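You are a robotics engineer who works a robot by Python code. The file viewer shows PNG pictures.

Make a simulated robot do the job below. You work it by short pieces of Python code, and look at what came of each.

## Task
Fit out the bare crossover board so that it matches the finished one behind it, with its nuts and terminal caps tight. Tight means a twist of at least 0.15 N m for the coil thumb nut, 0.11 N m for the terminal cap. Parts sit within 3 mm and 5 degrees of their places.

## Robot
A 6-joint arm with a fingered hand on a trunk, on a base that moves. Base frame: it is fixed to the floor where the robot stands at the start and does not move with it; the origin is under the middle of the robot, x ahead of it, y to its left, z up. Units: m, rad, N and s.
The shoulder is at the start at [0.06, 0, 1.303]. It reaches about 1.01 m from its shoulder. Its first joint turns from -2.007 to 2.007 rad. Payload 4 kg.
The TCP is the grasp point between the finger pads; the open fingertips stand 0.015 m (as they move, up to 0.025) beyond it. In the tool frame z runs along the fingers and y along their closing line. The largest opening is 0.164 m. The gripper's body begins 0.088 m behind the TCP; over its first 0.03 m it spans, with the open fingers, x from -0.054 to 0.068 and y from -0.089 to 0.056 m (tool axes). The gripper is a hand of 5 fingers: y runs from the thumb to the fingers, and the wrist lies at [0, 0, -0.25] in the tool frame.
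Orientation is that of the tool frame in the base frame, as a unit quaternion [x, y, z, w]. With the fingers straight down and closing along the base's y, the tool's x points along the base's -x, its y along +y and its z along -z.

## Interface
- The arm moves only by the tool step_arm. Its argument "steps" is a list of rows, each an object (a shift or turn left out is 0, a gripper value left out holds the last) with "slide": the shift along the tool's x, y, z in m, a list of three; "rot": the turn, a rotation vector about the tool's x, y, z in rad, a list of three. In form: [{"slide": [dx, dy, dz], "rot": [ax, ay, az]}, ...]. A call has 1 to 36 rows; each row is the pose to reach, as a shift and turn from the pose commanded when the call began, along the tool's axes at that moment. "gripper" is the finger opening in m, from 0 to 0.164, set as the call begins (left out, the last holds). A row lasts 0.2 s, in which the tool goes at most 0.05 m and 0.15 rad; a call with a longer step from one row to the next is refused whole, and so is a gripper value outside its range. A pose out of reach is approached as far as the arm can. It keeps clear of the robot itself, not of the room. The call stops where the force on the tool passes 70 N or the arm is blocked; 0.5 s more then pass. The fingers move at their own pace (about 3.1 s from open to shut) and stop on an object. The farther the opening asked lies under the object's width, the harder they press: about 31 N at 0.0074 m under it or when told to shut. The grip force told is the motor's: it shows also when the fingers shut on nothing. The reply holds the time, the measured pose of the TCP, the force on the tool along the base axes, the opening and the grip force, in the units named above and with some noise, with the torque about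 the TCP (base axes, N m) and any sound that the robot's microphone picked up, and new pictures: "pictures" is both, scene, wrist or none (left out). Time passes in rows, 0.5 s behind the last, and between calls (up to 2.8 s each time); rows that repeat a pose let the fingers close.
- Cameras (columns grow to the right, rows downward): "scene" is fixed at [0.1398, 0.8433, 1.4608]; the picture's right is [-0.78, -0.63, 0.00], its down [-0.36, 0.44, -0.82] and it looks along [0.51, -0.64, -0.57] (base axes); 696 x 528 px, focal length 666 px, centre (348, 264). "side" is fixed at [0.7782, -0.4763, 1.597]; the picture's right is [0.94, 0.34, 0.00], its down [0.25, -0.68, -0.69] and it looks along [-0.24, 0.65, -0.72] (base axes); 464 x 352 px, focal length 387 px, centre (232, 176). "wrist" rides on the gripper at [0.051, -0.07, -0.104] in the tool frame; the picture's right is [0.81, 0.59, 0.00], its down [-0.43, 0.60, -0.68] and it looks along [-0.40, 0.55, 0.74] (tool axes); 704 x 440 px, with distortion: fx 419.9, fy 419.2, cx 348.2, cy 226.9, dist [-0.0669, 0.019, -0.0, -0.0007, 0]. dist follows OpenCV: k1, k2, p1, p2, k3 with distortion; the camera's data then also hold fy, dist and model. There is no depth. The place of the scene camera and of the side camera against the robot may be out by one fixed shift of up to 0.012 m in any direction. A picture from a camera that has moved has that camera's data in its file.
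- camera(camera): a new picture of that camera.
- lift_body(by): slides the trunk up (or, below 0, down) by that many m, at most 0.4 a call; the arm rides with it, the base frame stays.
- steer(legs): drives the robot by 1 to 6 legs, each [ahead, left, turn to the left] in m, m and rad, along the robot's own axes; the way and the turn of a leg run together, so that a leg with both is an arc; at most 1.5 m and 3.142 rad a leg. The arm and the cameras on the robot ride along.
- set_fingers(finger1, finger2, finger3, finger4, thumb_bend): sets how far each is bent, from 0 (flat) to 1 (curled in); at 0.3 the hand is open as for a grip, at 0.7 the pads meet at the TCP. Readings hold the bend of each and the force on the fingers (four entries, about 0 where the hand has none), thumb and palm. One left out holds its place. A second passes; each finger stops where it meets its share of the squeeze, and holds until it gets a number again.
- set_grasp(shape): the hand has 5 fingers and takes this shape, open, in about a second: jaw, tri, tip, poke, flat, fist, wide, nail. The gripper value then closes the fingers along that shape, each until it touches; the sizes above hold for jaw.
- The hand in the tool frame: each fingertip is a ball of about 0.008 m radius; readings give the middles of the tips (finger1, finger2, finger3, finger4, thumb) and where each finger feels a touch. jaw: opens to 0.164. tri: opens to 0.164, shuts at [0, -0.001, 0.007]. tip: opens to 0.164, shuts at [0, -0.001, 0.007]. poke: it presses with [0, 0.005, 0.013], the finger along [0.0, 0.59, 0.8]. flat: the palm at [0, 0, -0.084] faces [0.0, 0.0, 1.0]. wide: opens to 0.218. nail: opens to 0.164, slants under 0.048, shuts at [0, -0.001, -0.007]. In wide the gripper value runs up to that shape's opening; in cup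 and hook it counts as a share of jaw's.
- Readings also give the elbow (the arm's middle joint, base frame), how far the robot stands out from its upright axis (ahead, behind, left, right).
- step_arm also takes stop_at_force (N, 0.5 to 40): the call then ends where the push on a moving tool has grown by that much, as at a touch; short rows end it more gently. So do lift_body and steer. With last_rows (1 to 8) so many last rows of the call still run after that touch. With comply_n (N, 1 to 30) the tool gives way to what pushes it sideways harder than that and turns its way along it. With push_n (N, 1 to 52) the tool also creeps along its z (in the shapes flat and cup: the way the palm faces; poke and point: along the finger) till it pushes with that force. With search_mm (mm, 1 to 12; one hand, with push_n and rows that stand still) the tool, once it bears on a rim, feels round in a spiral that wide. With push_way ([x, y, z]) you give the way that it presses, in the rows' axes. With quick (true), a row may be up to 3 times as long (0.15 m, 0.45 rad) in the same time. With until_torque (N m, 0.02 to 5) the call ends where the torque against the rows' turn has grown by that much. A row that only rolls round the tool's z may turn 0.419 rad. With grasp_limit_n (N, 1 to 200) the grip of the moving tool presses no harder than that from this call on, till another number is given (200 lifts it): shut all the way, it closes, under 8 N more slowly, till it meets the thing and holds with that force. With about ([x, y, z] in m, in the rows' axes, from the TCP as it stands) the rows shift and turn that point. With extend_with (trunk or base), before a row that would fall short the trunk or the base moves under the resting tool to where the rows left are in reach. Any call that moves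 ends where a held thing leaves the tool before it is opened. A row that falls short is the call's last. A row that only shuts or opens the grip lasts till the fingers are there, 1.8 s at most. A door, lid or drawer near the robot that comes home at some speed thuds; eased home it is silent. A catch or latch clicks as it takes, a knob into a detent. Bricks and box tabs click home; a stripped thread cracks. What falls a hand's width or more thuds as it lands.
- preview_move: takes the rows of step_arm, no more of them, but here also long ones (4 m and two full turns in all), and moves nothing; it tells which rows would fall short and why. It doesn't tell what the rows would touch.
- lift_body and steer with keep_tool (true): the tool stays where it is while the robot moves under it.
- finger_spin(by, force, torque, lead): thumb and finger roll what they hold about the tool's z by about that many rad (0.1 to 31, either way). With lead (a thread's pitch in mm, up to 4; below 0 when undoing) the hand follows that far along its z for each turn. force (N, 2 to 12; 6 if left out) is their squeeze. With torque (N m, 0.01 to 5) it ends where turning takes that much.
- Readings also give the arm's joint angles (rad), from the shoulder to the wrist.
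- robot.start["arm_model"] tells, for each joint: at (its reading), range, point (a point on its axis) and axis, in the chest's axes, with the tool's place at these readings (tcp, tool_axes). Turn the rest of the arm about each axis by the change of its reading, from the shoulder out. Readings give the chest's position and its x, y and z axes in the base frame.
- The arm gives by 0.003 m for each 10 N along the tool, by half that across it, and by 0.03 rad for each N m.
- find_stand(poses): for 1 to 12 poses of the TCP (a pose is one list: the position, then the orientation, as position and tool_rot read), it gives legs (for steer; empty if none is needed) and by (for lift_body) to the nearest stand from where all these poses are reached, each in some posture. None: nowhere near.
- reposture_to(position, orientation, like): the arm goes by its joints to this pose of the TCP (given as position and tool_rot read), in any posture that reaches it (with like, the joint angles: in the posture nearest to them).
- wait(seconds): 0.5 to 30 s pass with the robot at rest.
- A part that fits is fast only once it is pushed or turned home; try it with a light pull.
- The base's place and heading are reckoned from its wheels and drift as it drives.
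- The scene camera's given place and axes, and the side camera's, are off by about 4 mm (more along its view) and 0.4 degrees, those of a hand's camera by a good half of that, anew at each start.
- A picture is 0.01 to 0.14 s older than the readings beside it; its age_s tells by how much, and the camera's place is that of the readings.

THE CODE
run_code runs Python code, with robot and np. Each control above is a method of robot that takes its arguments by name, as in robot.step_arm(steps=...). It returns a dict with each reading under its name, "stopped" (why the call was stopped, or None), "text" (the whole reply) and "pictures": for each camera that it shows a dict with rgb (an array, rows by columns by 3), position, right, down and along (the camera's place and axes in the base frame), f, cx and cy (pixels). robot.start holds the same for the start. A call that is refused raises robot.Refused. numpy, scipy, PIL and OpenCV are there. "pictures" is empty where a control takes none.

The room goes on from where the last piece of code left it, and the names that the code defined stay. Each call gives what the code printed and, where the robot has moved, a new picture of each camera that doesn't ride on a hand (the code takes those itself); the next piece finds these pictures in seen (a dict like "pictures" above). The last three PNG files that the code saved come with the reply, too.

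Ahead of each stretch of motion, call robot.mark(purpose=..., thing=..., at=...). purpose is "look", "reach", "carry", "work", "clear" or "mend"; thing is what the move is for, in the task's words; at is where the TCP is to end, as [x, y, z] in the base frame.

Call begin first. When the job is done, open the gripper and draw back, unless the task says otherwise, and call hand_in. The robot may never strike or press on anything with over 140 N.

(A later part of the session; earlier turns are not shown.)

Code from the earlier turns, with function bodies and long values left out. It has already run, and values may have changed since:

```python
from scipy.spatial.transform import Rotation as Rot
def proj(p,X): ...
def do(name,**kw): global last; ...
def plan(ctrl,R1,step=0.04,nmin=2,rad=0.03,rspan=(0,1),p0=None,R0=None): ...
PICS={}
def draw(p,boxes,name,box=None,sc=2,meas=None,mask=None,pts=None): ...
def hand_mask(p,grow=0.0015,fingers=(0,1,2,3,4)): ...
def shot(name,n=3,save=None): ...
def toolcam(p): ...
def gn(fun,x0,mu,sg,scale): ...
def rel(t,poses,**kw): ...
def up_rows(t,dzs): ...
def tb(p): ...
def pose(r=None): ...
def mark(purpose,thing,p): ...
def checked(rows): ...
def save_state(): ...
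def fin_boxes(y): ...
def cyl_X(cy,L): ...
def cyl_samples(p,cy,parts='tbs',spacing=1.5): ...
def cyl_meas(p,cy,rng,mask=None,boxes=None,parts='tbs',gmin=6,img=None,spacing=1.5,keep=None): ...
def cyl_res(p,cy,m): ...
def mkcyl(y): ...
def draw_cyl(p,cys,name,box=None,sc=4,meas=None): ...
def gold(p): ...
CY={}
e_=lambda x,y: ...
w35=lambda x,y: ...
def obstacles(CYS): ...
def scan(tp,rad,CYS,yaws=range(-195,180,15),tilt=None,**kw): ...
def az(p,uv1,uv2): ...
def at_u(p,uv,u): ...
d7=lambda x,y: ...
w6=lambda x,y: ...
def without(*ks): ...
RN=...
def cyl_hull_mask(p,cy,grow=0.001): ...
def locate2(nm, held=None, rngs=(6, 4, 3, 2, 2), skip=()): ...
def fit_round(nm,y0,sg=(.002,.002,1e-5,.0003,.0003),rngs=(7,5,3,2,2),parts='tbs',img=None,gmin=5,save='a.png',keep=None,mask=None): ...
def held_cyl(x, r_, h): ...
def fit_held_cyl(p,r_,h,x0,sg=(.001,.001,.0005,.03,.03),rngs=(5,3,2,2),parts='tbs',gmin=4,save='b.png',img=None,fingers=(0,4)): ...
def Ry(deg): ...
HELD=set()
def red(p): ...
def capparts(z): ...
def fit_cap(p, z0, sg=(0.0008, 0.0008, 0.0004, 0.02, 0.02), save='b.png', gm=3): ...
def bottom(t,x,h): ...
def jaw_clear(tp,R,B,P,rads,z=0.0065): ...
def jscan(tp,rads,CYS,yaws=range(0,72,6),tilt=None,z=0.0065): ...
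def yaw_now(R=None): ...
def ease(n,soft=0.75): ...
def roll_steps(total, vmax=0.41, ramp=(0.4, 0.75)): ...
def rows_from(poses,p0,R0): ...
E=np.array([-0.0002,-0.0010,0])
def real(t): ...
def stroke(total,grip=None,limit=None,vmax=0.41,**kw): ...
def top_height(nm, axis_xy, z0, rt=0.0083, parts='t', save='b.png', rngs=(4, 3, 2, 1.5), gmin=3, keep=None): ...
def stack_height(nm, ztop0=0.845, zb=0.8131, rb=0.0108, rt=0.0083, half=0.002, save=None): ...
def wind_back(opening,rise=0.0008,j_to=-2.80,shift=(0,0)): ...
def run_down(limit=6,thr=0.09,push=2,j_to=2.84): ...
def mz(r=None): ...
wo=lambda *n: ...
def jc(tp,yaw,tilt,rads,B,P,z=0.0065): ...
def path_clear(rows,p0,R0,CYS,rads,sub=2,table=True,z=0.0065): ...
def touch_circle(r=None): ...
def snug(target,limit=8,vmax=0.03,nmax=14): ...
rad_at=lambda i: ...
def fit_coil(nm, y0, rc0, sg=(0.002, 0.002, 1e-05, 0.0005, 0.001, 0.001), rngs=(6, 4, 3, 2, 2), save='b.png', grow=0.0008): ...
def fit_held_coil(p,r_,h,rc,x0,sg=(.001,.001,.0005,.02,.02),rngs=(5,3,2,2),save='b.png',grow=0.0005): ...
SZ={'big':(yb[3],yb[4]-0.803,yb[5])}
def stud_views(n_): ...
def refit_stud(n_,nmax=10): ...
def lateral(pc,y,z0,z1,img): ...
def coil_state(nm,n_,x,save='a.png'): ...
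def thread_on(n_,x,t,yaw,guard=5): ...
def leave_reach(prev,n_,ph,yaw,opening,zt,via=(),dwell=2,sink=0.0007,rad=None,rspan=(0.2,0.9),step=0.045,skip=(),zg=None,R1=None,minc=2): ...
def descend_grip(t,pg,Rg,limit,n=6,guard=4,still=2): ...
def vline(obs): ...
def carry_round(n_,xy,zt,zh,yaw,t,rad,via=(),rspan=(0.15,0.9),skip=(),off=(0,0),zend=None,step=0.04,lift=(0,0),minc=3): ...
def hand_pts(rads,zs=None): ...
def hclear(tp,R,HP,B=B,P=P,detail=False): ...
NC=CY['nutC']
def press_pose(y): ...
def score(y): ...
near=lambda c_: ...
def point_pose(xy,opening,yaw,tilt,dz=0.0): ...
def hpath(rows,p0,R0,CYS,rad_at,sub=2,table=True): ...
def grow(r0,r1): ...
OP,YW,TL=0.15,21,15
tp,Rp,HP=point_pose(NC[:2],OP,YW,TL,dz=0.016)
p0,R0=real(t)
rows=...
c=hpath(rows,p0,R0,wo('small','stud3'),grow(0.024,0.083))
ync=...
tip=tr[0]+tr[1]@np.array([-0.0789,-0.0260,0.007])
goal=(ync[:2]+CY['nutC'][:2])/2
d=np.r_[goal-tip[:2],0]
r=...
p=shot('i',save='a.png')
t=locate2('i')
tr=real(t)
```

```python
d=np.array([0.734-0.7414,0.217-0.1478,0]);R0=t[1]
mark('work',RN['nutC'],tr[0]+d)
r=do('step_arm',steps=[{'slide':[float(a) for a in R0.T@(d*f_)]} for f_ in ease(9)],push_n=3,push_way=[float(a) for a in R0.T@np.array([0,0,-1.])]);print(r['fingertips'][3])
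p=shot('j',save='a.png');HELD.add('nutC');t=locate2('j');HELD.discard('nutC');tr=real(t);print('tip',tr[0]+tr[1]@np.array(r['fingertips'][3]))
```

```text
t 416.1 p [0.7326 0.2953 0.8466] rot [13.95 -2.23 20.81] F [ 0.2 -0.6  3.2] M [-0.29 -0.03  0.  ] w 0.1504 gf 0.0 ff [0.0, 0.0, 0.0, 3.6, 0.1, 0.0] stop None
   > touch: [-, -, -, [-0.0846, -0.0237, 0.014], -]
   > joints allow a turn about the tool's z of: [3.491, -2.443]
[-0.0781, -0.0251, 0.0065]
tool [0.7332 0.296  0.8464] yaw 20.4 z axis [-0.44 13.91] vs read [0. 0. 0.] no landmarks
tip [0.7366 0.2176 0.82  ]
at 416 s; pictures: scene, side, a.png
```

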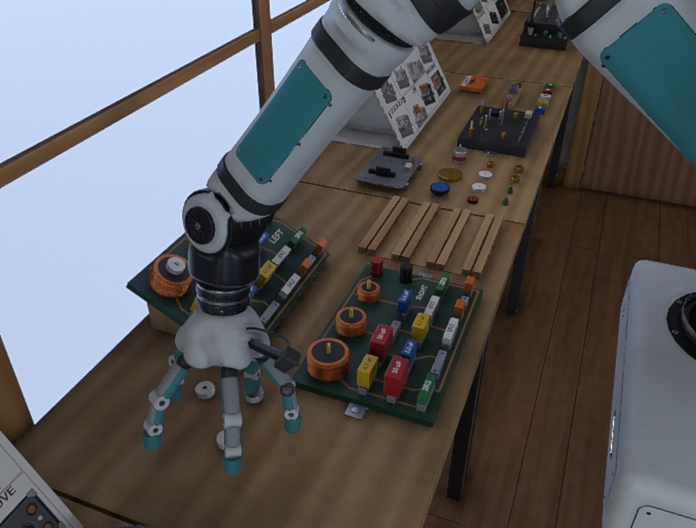

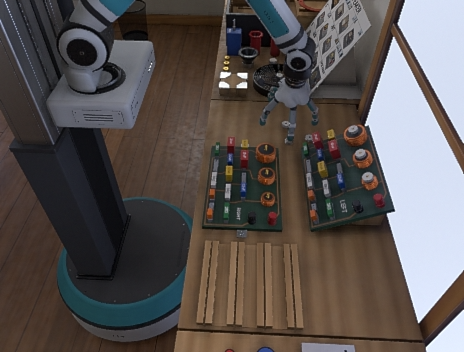

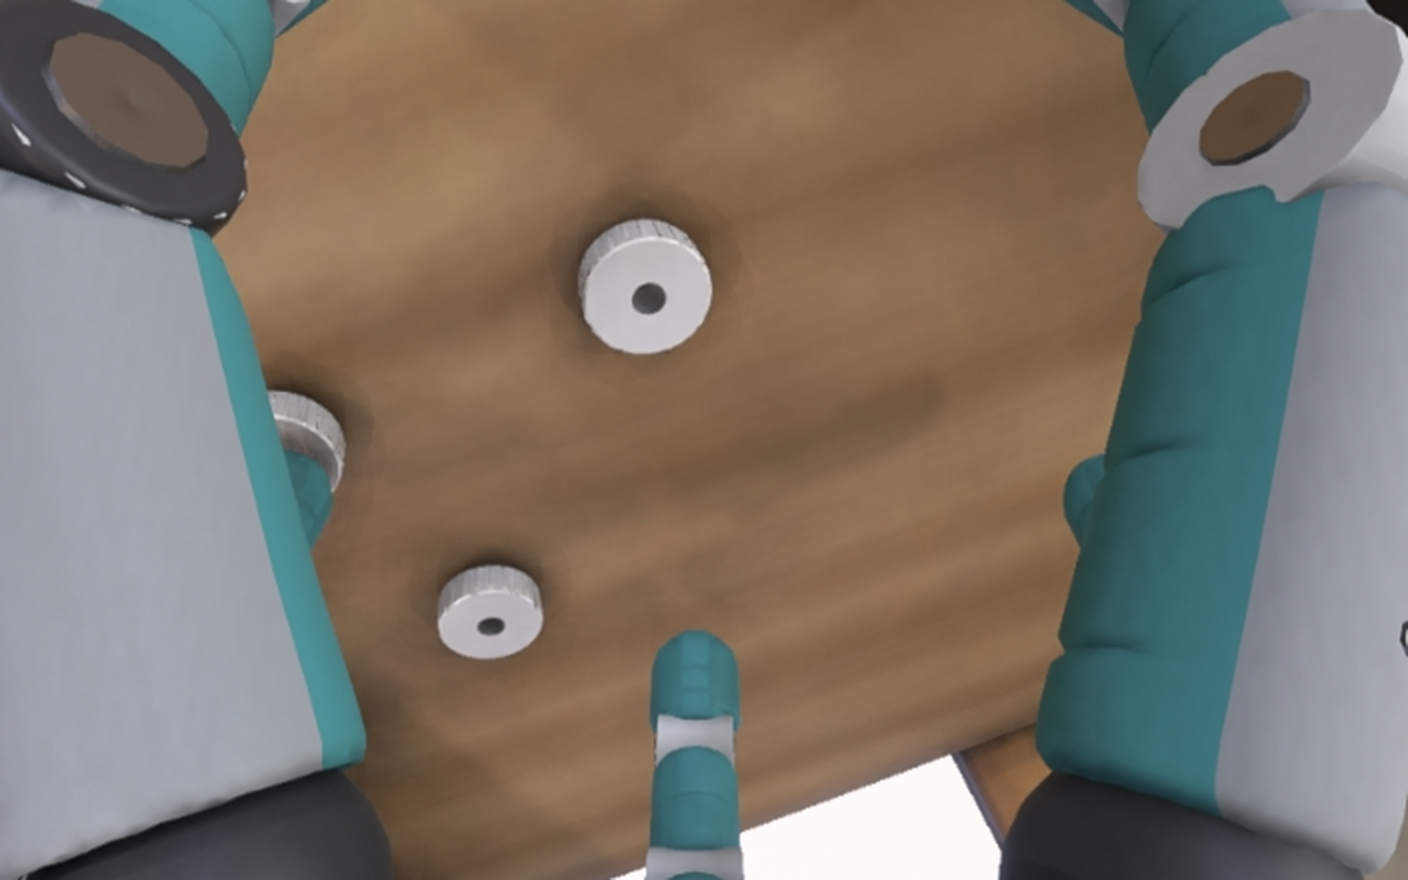

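```python
CY['nutC']=np.array([0.735,0.215,0.803,0.0125,0.8115])
for n_ in('nutA','nutB'): CY[n_][3:]=[0.0125,0.8115]
p0,R0=tr;pe=np.array([0.7295,0.2952,0.842]);YA=90;n=11
rvt=Rot.from_matrix(R0@Ry(20.4).T).as_rotvec();poses=[]
fy=np.r_[0,ease(n-1,0.5)]
for i in range(n):
    ft=min(1,(i+1)/4);z_=[0.853,0.856,0.856,0.855,0.854,0.852,0.850,0.848,0.846,0.8435,0.842][i]
    poses.append((np.r_[p0[:2]+(pe[:2]-p0[:2])*ft,z_],Rot.from_rotvec(rvt*(1-ft)).as_matrix()@Ry(20.4+(YA-20.4)*fy[i])))
rows=rows_from(poses,p0,R0);st=np.linalg.norm(np.diff([[0,0,0]]+[w['rot'] for w in rows],axis=0),axis=1);print(np.round(st,3))
if st.max()>0.149:
    YA=20.4+(YA-20.4)*0.147/st.max()
    poses=[(q_[0],Rot.from_rotvec(rvt*(1-min(1,(i+1)/4))).as_matrix()@Ry(20.4+(YA-20.4)*fy[i])) for i,q_ in enumerate(poses)];rows=rows_from(poses,p0,R0)
print(YA,hpath(rows,p0,R0,CY,grow(0.083,0.026)))
mark('reach',RN['nutA'],[0.7284,0.2952,0.818])
r=do('step_arm',steps=checked(rows),gripper=0.036);print(r['fingertips'])
p=shot('h_nutA',save='a.png');t=locate2('h_nutA')
yy=fit_round('h_nutA',CY['nutA'],sg=(.003,.003,1e-5,.0002,.0005),rngs=(5,3,2,2),parts='tbs',save='b.png',mask=hand_mask(p['pc'],grow=0.0005));print(real(t)[0])
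```

```text
[0.061 0.097 0.121 0.141 0.144 0.151 0.151 0.144 0.129 0.107 0.078]
88.14249629000761 [(5.7, 'nutC', 'f4'), (16.1, 'nutC', 'f4'), (22.8, 'nutC', 'f4'), (28.0, 'nutC', 'f4'), (32.4, 'nutC', 'f4'), (33.5, 'table', 'f1'), (31.5, 'table', 'f1'), (28.1, 'nutA', 'f1'), (23.5, 'nutA', 'f1'), (19.4, 'nutA', 'f1'), (18.1, 'nutA', 'f1')]
t 418.8 p [0.7293 0.2976 0.8417] rot [ 0.61 -0.18 88.01] F [-0.  -0.4 -1.2] M [-0.02  0.01  0.02] w 0.0362 gf 0.0 ff [0.0, 0.0, 0.1, 0.0, 0.0, 0.0] stop None
   > joints allow a turn about the tool's z of: [4.189, -1.571]
[[0.0235, -0.0078, 0.0063], [0.0149, 0.0208, 0.0059], [-0.0153, 0.0193, 0.0059], [-0.0239, -0.0076, 0.0062], [-0.0005, -0.0279, 0.0069]]
tool [0.7296 0.2972 0.8422] yaw 88.0 z axis [-0.29  0.62] vs read [0. 0. 0.] no landmarks
round [0.7303 0.2964 0.803  0.0126 0.8112] moved [ 1.9  1.2  0.   0.1 -0.3] 138 0.09
[0.7297 0.2962 0.8422]
at 419 s; pictures: scene, side, a.png, b.png
```

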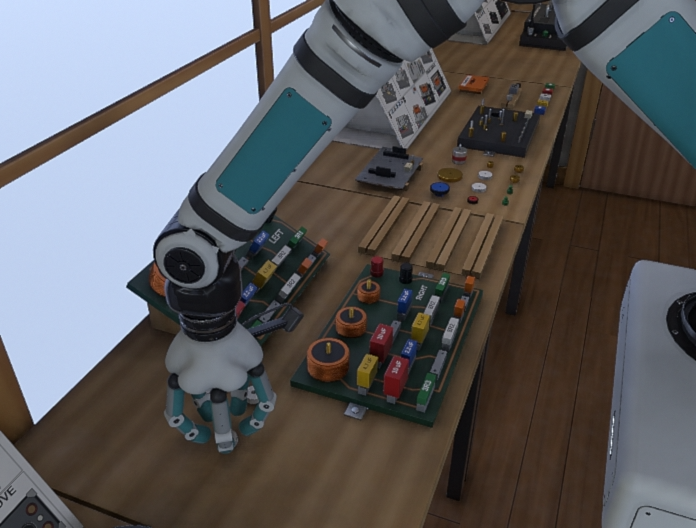

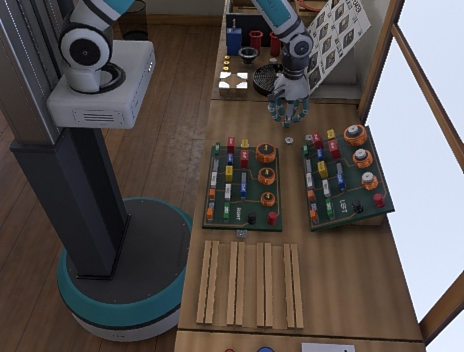

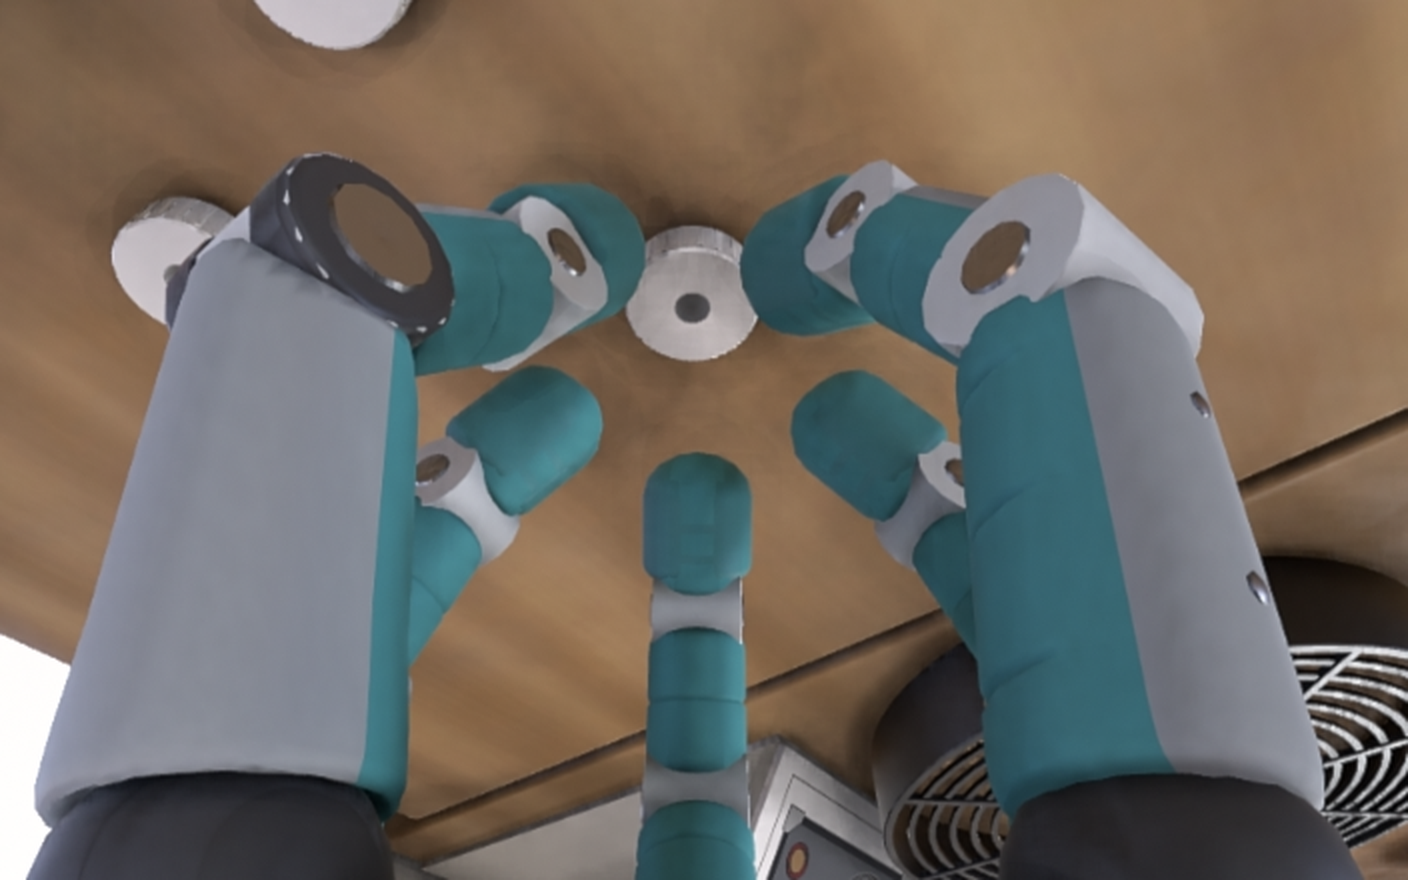

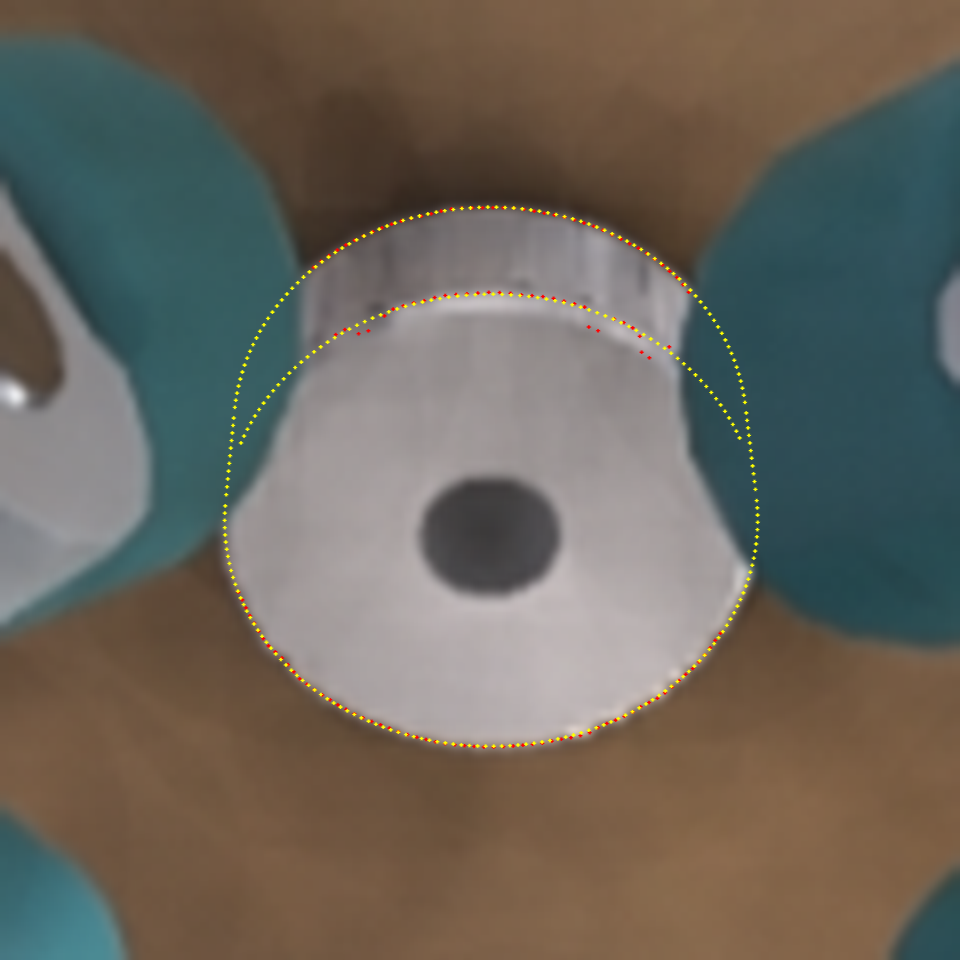

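```python
NH,NR=0.009,0.0125
def fit_held_nut(p,x0,sg=(.001,.001,.0005,.03,.03),rngs=(5,3,2,2),save='b.png'):
    pc=toolcam(p);mask=hand_mask(pc,grow=0.0003,fingers=(0,4));x=np.array(x0,float);mu=x.copy()
    def mk(y):
        c_,R,_,_=held_cyl(y,NR,NH);return (c_,R,NR,NH-0.0008),(c_+R[:,2]*(NH-0.002),R,0.00325,0.002)
    for rng in rngs:
        c1,c2=mk(x);ms=[(0,cyl_meas(pc,c1,rng*0.8,mask,None,'tb',8,None,1.2)),(1,cyl_meas(pc,c2,rng,None,None,'t',8,None,0.6))];ms=[m for m in ms if m[1] is not None]
        x,sd,res=gn(lambda z:np.concatenate([cyl_res(pc,mk(z)[i],m) for i,m in ms]),x,mu,np.array(sg,float),0.35*rng)
    print('nut',np.round(x[:3]*1000,2),np.round(np.degrees(x[3:]),2),'sd',np.round(sd[:3]*1000,2),np.round(np.degrees(sd[3:]),2),len(res),round(np.median(np.abs(res)),2))
    if save:
        c1,c2=mk(x);uv=proj(pc,[x[:3]])[0];hw=65
        draw(pc,{},save,box=(uv[0]-hw,uv[1]-hw,uv[0]+hw,uv[1]+hw),sc=7,pts=np.r_[cyl_X(c1,cyl_samples(pc,c1,'tb',1.5)[0]),cyl_X(c2,cyl_samples(pc,c2,'t',1.5)[0])],meas={i:m[1] for i,m in enumerate(ms)})
    return x
def pick_nut(n_,yy,t,yaw):
    tr=real(t);zs=[tr[0][2]-0.002]+[z_ for z_ in(0.835,0.830,0.825,0.822,0.820,0.818,0.816,0.814) if z_<tr[0][2]-0.004]
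    r=rel(tr,[(np.r_[tr[0][:2]+(yy[:2]-tr[0][:2])*min(1,(i+1)/2),z_],Ry(yaw)) for i,z_ in enumerate(zs)],stop_at_force=2.5)
    if pose()[0][2]>0.8205: print('stopped high');return None
    r=do('step_arm',steps=[{'slide':[0,0,0]}]*2,gripper=0.0,grasp_limit_n=6);print(r['bend'],r['fingertips']);HELD.add(n_)
    p=shot('g_'+n_,save='a.png');x=fit_held_nut(p,[0,-0.001,p['tool'][0][2]-0.0005-0.803-NH/2,0,0]);return x,locate2('g_'+n_,held=held_cyl(x,NR,NH))
x,t=pick_nut('nutA',yy,t,88)
```

```text
t 421.3 p [0.7306 0.2973 0.8149] rot [-0.16 -0.43 87.9 ] F [-1.   0.2 -0.2] M [ 0.01  0.01 -0.01] w 0.0349 gf 8.4 ff [3.3, 2.0, 2.0, 3.4, 1.2, 0.0] stop stopped in row 9: the force on the tool changed by as much as was asked; the commanded pose now lies on the row's line, as far along as the tool got
   > touch: [[0.012, -0.0048, 0.0043], [0.0072, 0.0085, 0.0033], [-0.0071, 0.0086, 0.0033], [-0.0116, -0.0031, 0.0041], [0.0006, -0.0127, 0.0037]]
   > joints allow a turn about the tool's z of: [4.189, -1.571]
   > stopped in row 9: the force on the tool changed by as much as was asked; the commanded pose now lies on the row's line, as far along as the tool got
t 422.0 p [0.7306 0.2972 0.8151] rot [-0.16 -0.43 87.9 ] F [ 0.1 -0.3 -0.5] M [0.03 0.   0.  ] w 0.0325 gf 5.4 ff [2.0, 1.3, 1.4, 2.3, 1.1, 0.0] stop None
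   > mean force: [-0.21, 0.1, 0.16]
   > touch: [[0.012, -0.005, 0.004], [0.0073, 0.0096, 0.0035], [-0.0067, 0.0087, 0.0042], [-0.0122, -0.0038, 0.0038], [-0.0006, -0.0131, 0.0048]]
   > joints allow a turn about the tool's z of: [4.189, -1.571]
[0.66, 0.67, 0.66, 0.66, 0.62] [[0.0196, -0.0061, 0.005], [0.0111, 0.0154, 0.0034], [-0.0098, 0.0148, 0.0042], [-0.0179, -0.0062, 0.0039], [0.0007, -0.02, 0.0055]]
nut [-0.5  -1.1   7.65] [-0.73 -1.18] sd [0.18 0.25 0.36] [0.59 0.64] 190 0.14
tool [0.7307 0.2973 0.8153] yaw 88.0 z axis [0.31 0.19] vs read [-0.  0.  0.] no landmarks
at 422 s; pictures: scene, side, a.png, b.png
```

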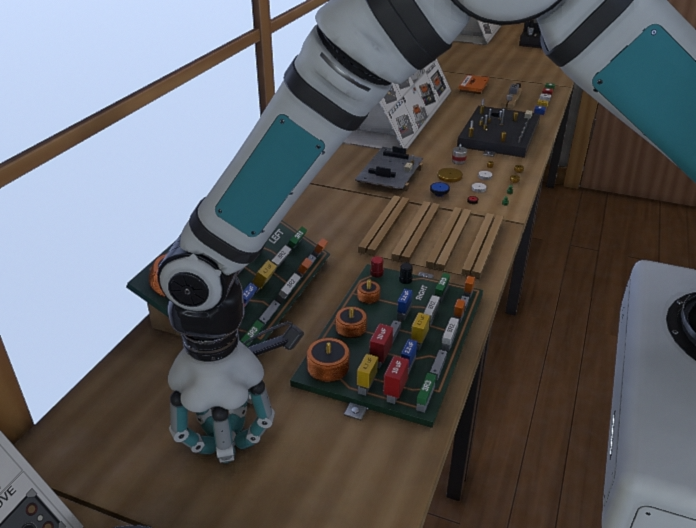

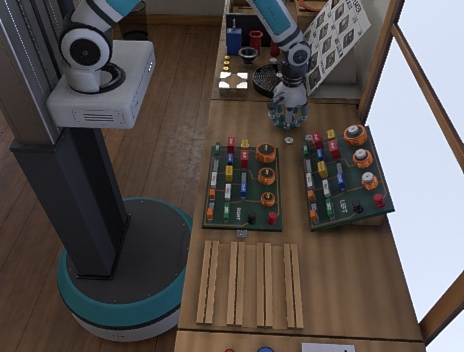

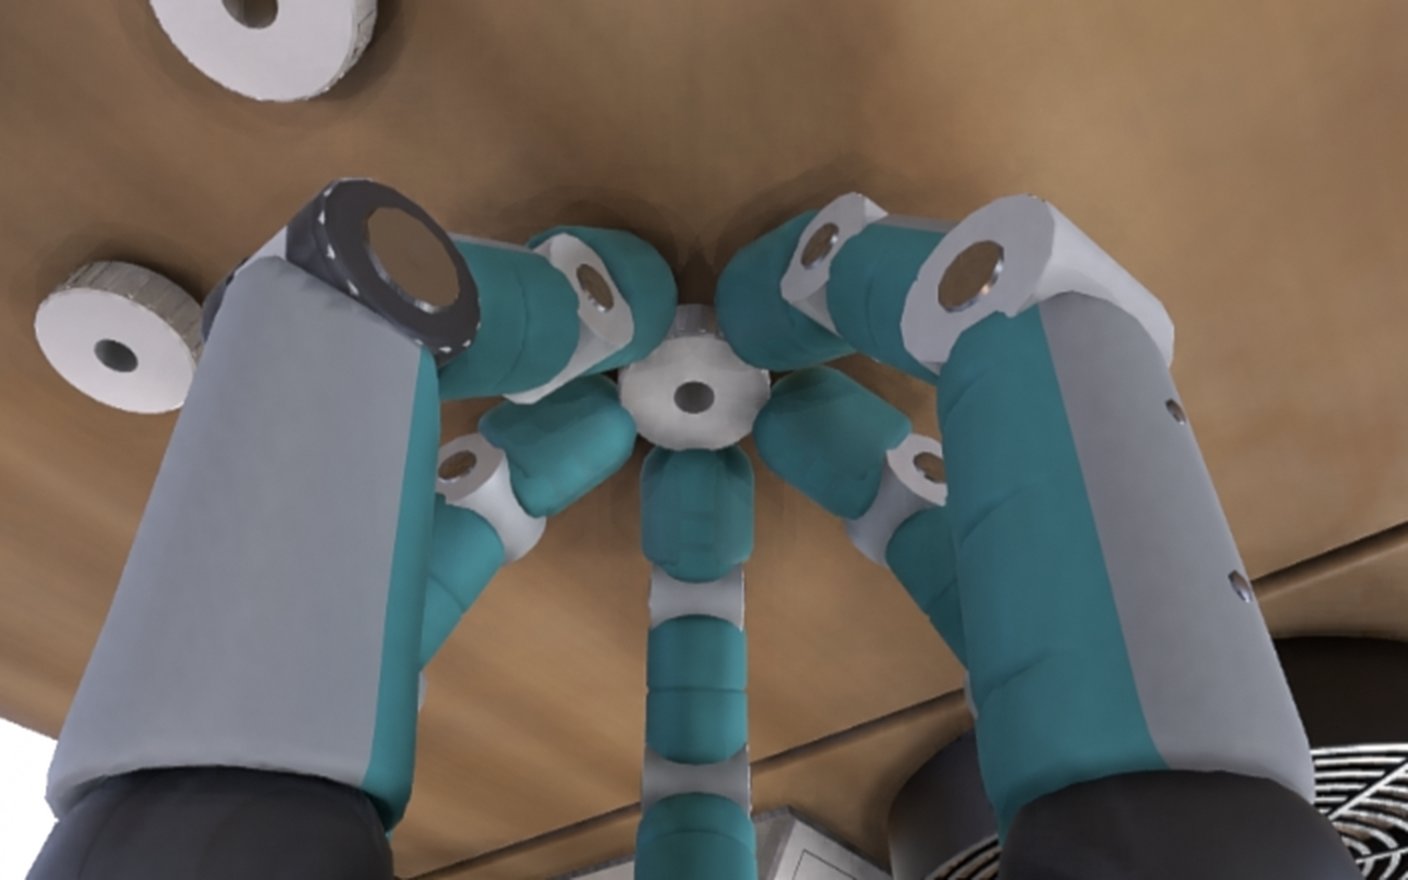

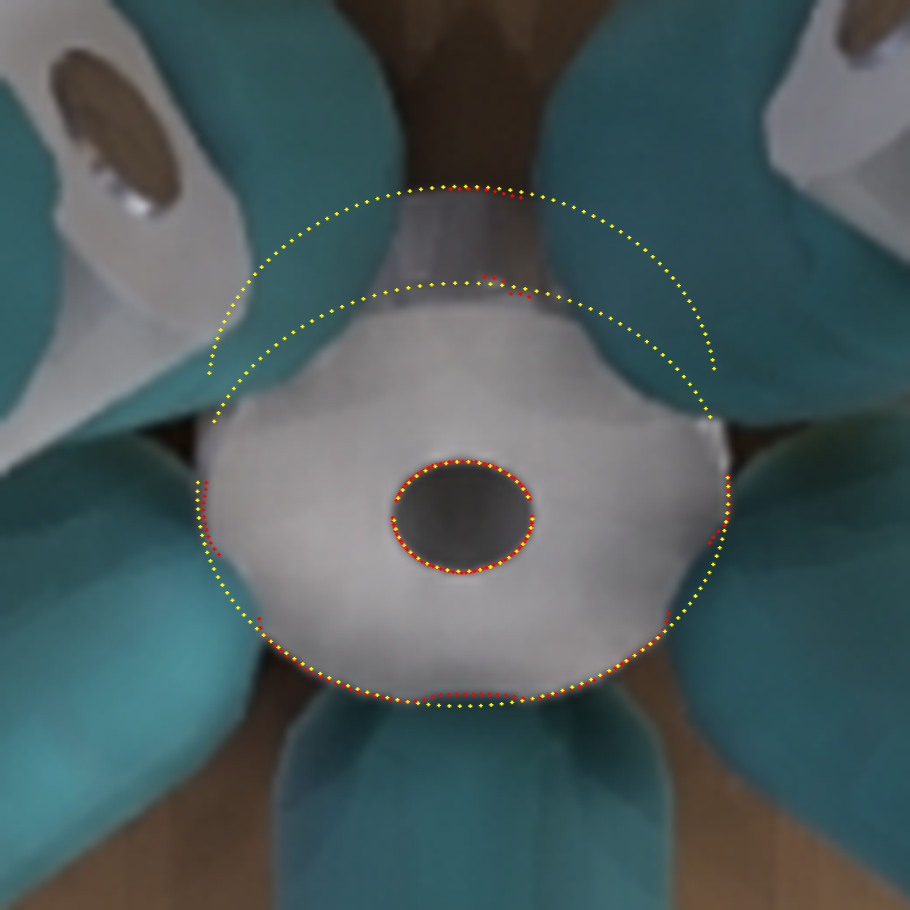

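```python
mark('carry',RN['nutA'],[0.6628,-0.0343,0.853])
r=do('step_arm',steps=up_rows(t,[0,0,0.002,0.006,0.012]));print(r['bend'],r['fingertips'])
p=shot('i',save='a.png');x=fit_held_nut(p,x,sg=(.001,.001,.003,.05,.05),rngs=(7,5,3,2,2));t=locate2('i',held=held_cyl(x,NR,NH))
```

```text
t 423.4 p [0.7302 0.2984 0.828 ] rot [-0.16 -0.43 87.9 ] F [-0.8  0.9 -0.4] M [-0.04  0.02 -0.01] w 0.0325 gf 5.9 ff [2.2, 1.2, 1.6, 2.1, 1.2, 0.0] stop None
   > touch: [[0.0122, -0.0043, 0.0039], [0.0069, 0.0087, 0.0029], [-0.0071, 0.0091, 0.0042], [-0.0117, -0.0028, 0.0042], [0.0015, -0.0132, 0.0052]]
   > joints allow a turn about the tool's z of: [4.189, -1.571]
[0.66, 0.66, 0.67, 0.66, 0.62] [[0.0184, -0.0059, 0.0035], [0.0107, 0.0148, 0.0044], [-0.0098, 0.0148, 0.0042], [-0.0179, -0.0062, 0.0039], [0.0007, -0.02, 0.0055]]
nut [-0.87 -0.51  8.64] [-0.6 -1.5] sd [0.25 0.34 0.49] [0.66 0.7 ] 195 0.19
tool [0.7308 0.2985 0.8274] yaw 88.0 z axis [0.4  0.21] vs read [0. 0. 0.] no landmarks
at 423 s; pictures: scene, side, a.png, b.png
```

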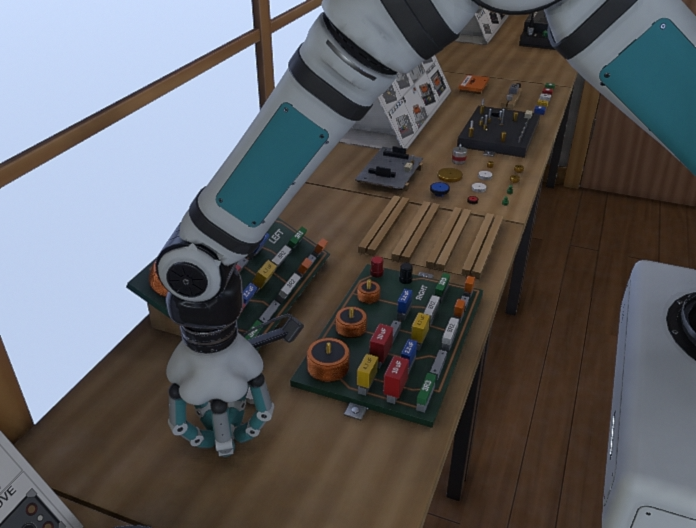

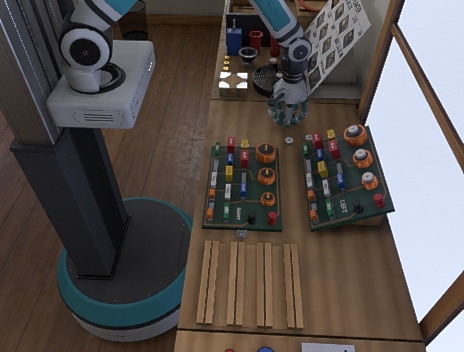

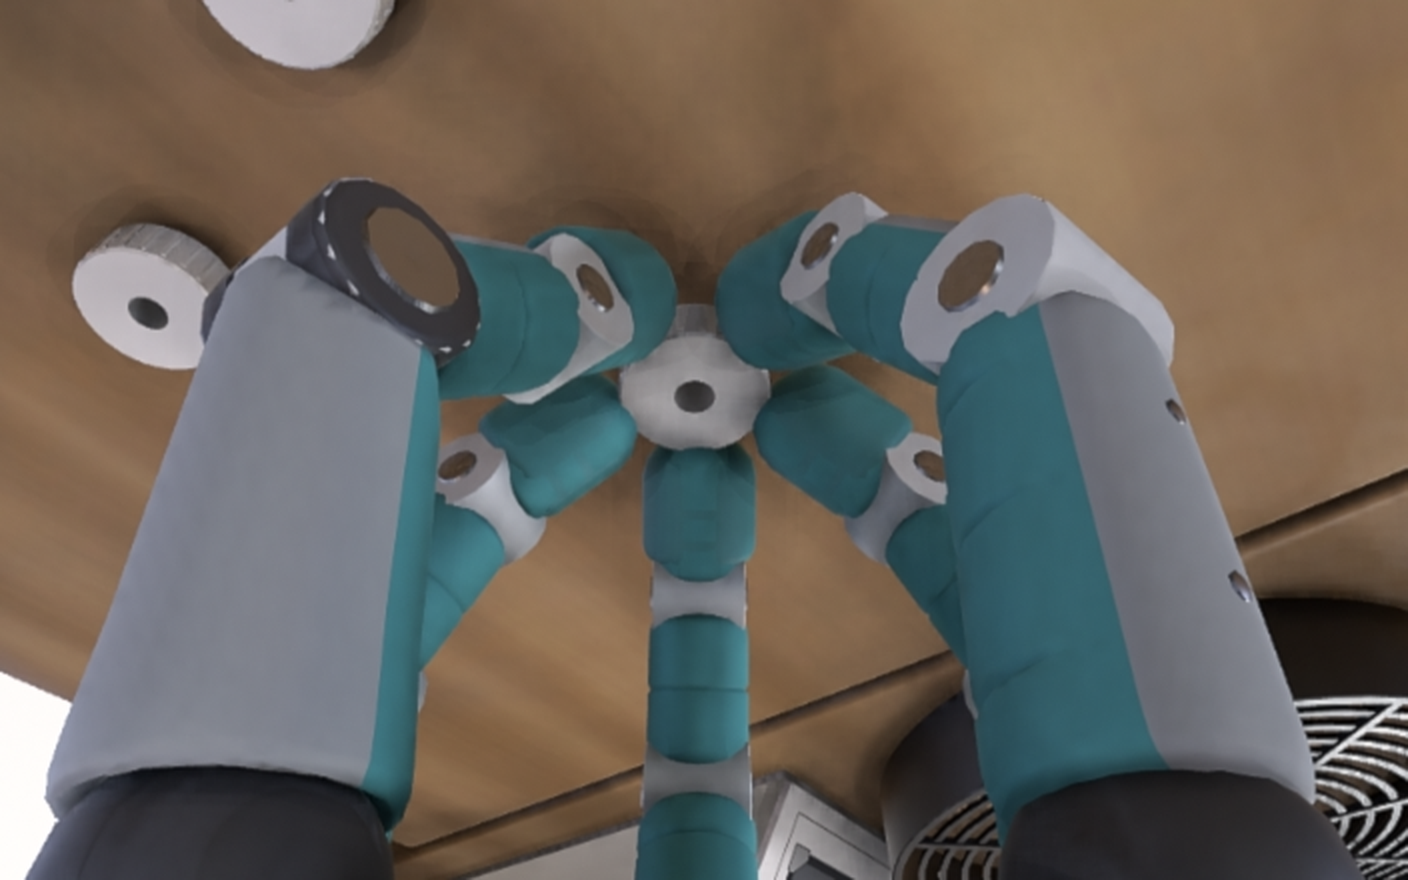

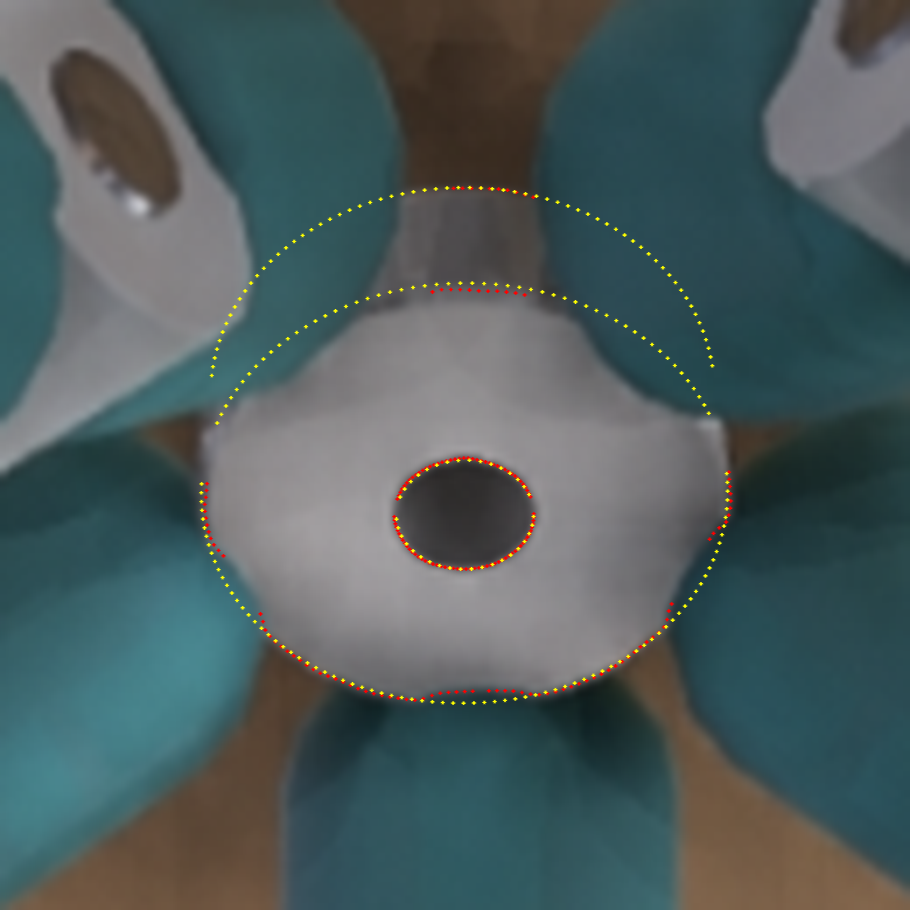

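```python
x[2]=0.0079;x[:2]=[-0.0006,-0.0009];print(touch_circle())
def nut_state(nm,s_,x,save='a.png'):
    p=shot(nm,save=save);x=fit_held_nut(p,x,sg=(.001,.001,.0004,.03,.03));t=locate2(nm,held=held_cyl(x,NR,NH));c_,R,_,_=held_cyl(x,NR,NH);b=t[0]+t[1]@c_
    print('nut bottom',b,'off',np.round((b[:2]-CY[s_][:2])*1000,2),'axis',np.round(np.degrees((t[1]@R)[:2,2]),2));return x,t,b
r=carry_round('nutA',CY['stud3'][:2],0.886,0.870,135,t,0.02,off=(x[:2]-E[:2]),zend=0.850,rspan=(0.1,0.9),step=0.04)
x,t,b=nut_state('s_nutA','stud3',x)
```

```text
(array([ 0.0002, -0.0011]), np.float64(0.012206826182625105), np.float64(0.004079999999999999))
14 rows, clearance (15.6, 'f4', 'stud3', 13)
t 427.2 p [ 0.663 -0.038  0.869] rot [  0.3    0.58 135.17] F [ 0.   0.4 -0.8] M [0.03 0.   0.01] w 0.0321 gf 6.3 ff [2.2, 1.1, 1.5, 2.0, 1.0, 0.0] stop None
   > touch: [[0.012, -0.0051, 0.0041], [0.0072, 0.009, 0.0023], [-0.0077, 0.0088, 0.0044], [-0.0121, -0.0043, 0.0039], [0.0006, -0.0126, 0.0052]]
   > joints allow a turn about the tool's z of: [5.76, -0.175]
[0.422, 0.569, 0.0, 1.925, -0.01, 0.653, -2.779]
nut [-0.76 -1.07  8.17] [-0.49 -1.16] sd [0.17 0.22 0.32] [0.59 0.63] 193 0.18
tool [ 0.662  -0.0361  0.8698] yaw 135.3 z axis [-0.51 -0.21] vs read [-1.73  0.95  0.13] n 1068 res 0.20
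nut bottom [ 0.6632 -0.0363  0.8572] off [ 0.43 -1.98] axis [ 0.04 -0.96]
at 427 s; pictures: scene, side, a.png, b.png
```

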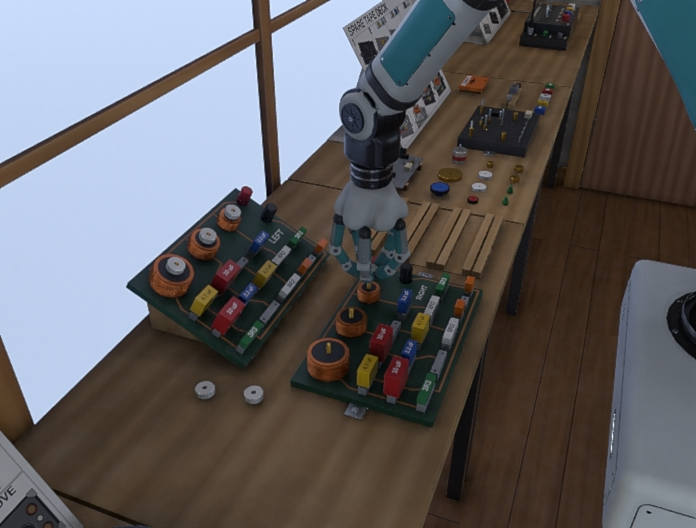

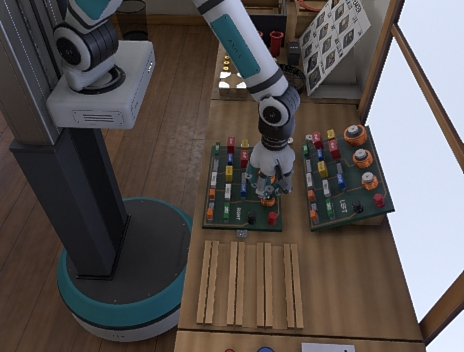

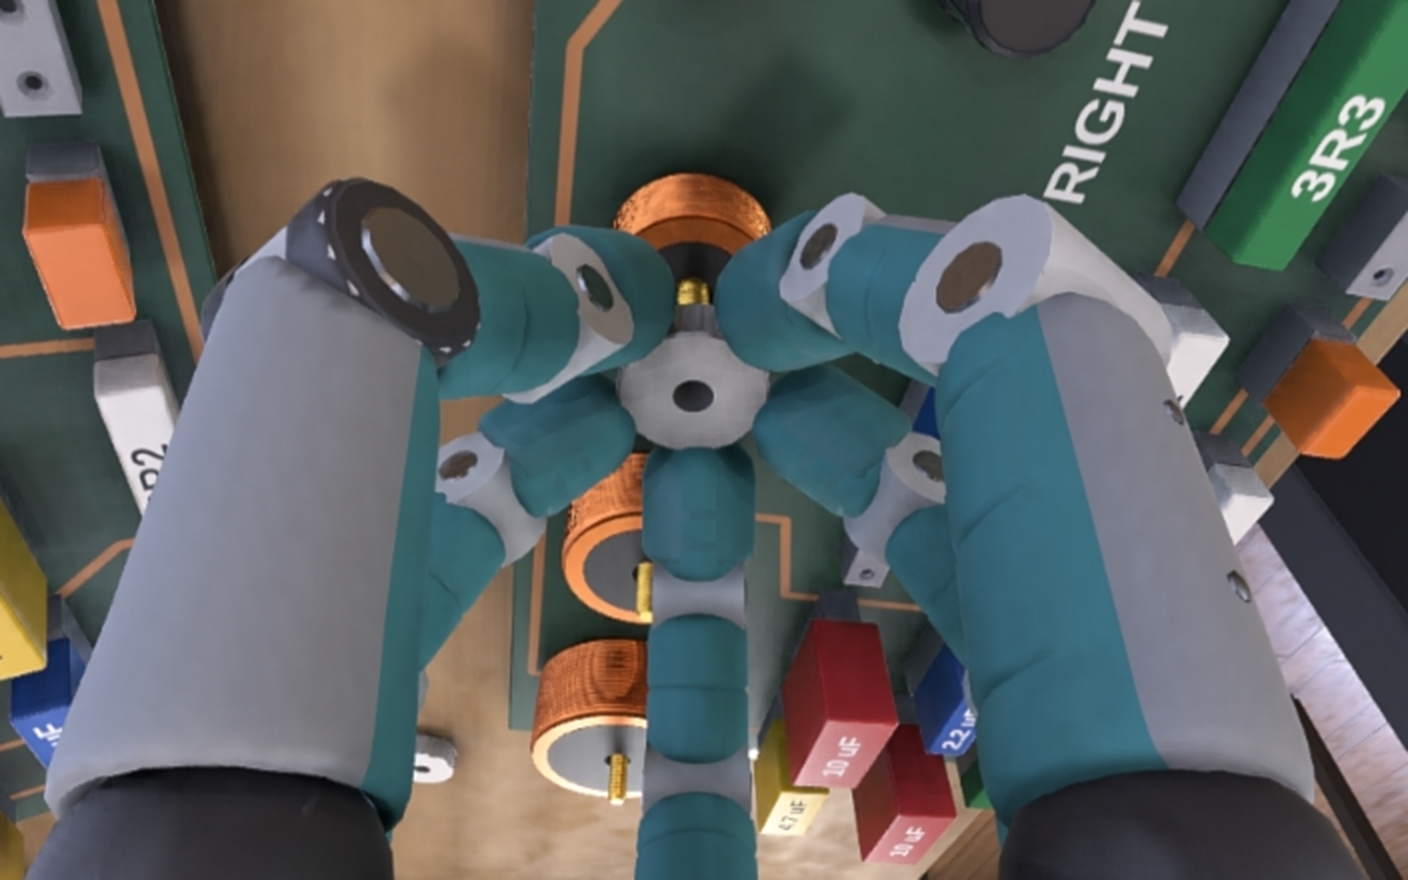

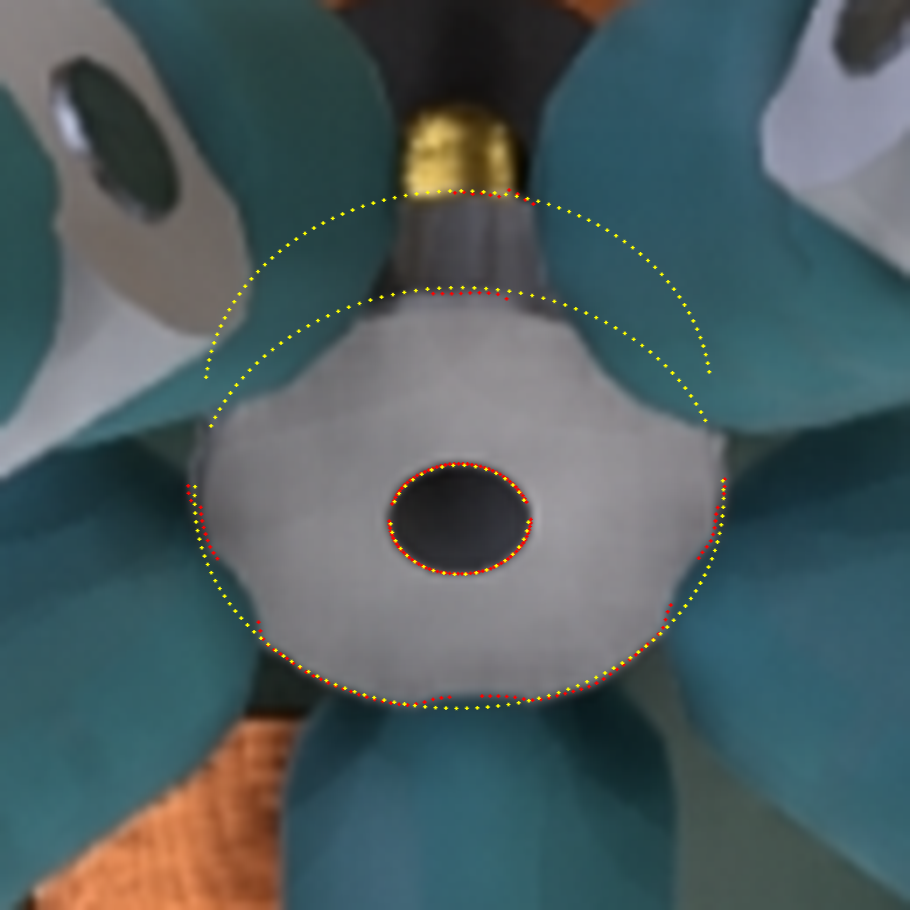

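```python
def stud_in(nm,s_,n_):
    q=PICS[nm];y=CY[s_].copy();y[2]=CY[n_][4]-0.0003;y[3]=0.0031
    nb=q.get('nutmask')
    a=fit_round(nm,y,sg=(.002,.002,1e-5,.0001,1e-5),rngs=(3,2,2),parts='bs',img=gold(q),save=None,mask=hand_mask(q['pc'],grow=-0.001),keep=lambda X,K:X[:,2]<y[2]+0.003)
    return a[:2]
sx=stud_in('s_nutA','stud3','small')
yc=fit_coil('s_nutA',CY['small'],SZ['small'][2],sg=(.002,.002,1e-5,1e-4,1e-4,1e-4),rngs=(3,2,2),save='c.png',grow=0.0005)
```

```text
round [ 0.6629 -0.0351  0.8318  0.0031  0.8466] moved [ 0.1 -0.8 -0.   0.  -0. ] 21 0.22
coil [ 0.6631 -0.0346  0.8138  0.0173  0.8321  0.0119] moved [ 0.1 -0.  -0.   0.1  0.  -0. ] 98 0.16
at 427 s; pictures: c.png
```

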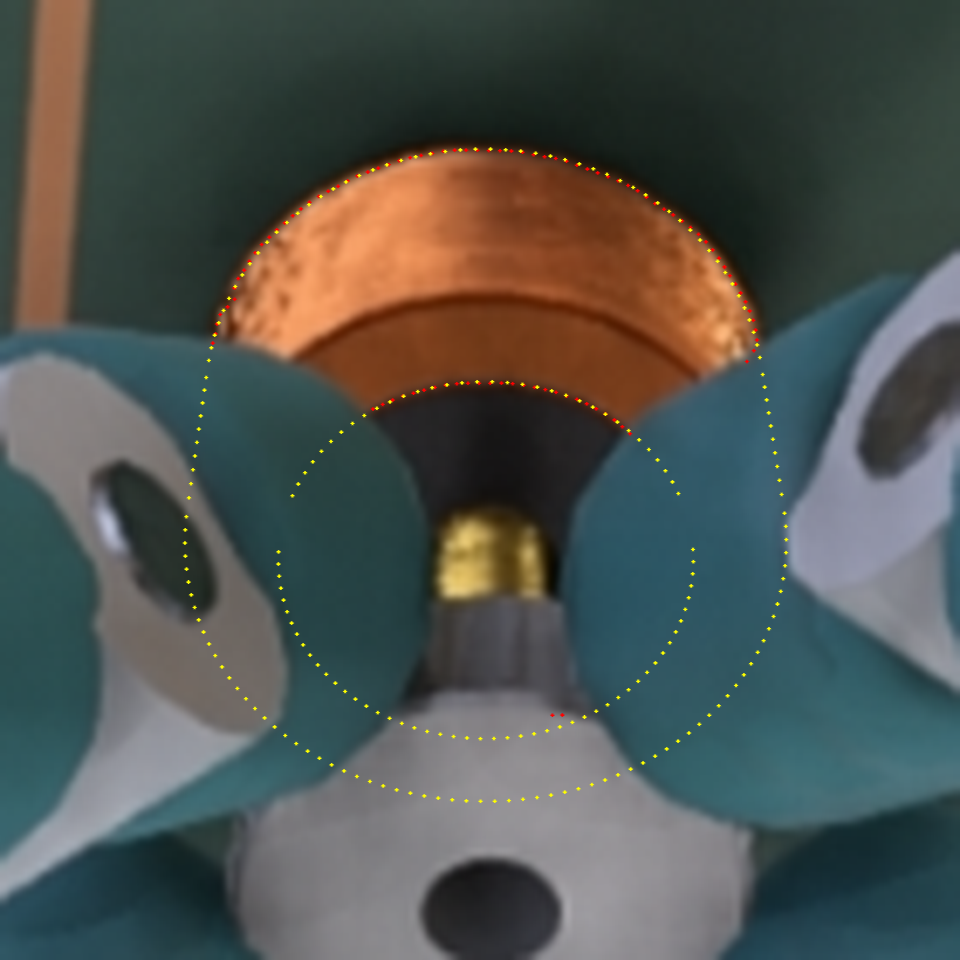

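```python
CY['stud3'][:2]=[0.6629,-0.0346]
def nut_on(s_,n_,x,t,yaw,guard=2.5):
    c_,R,_,_=held_cyl(x,NR,NH);Rt=Ry(yaw);s=CY[s_];pt=np.r_[s[:2],0]-Rt@c_;z0=(t[0]+t[1]@c_)[2];top=s[4]+0.001
    zs=[z0-0.001,z0-0.004]+[z_ for z_ in np.arange(top+0.002,CY[n_][4]-0.0021,-0.002) if z_<z0-0.005]
    return rel(t,[(pt+[0,0,z_],Rt) for z_ in zs],stop_at_force=guard)
r=nut_on('stud3','small',x,t,135)
x,t,b=nut_state('i','stud3',x);print('coil top',CY['small'][4])
```

```text
t 429.0 p [ 0.6647 -0.0348  0.8599] rot [ -0.12  -0.09 134.76] F [-0.2  0.3  0.4] M [0.   0.01 0.01] w 0.0323 gf 6.2 ff [1.9, 1.3, 1.9, 2.0, 1.0, 0.0] stop stopped in row 7: the force on the tool changed by as much as was asked; the commanded pose now lies on the row's line, as far along as the tool got
   > touch: [[0.0125, -0.005, 0.0046], [0.008, 0.0083, 0.0041], [-0.0072, 0.0074, 0.0043], [-0.0121, -0.0044, 0.0037], [-0.0001, -0.0126, 0.0046]]
   > joints allow a turn about the tool's z of: [5.76, -0.175]
   > stopped in row 7: the force on the tool changed by as much as was asked; the commanded pose now lies on the row's line, as far along as the tool got
nut [-0.81 -0.85  8.18] [-2.65 -1.57] sd [0.16 0.21 0.31] [0.61 0.66] 195 0.24
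tool [ 0.6621 -0.0341  0.8596] yaw 134.8 z axis [0.1  0.08] vs read [-2.37  0.52 -0.52] n 1001 res 0.17
nut bottom [ 0.6632 -0.0338  0.8469] off [0.33 0.76] axis [ 0.65 -3.06]
coil top 0.8320554962535479
at 429 s; pictures: scene, side, a.png, b.png
```

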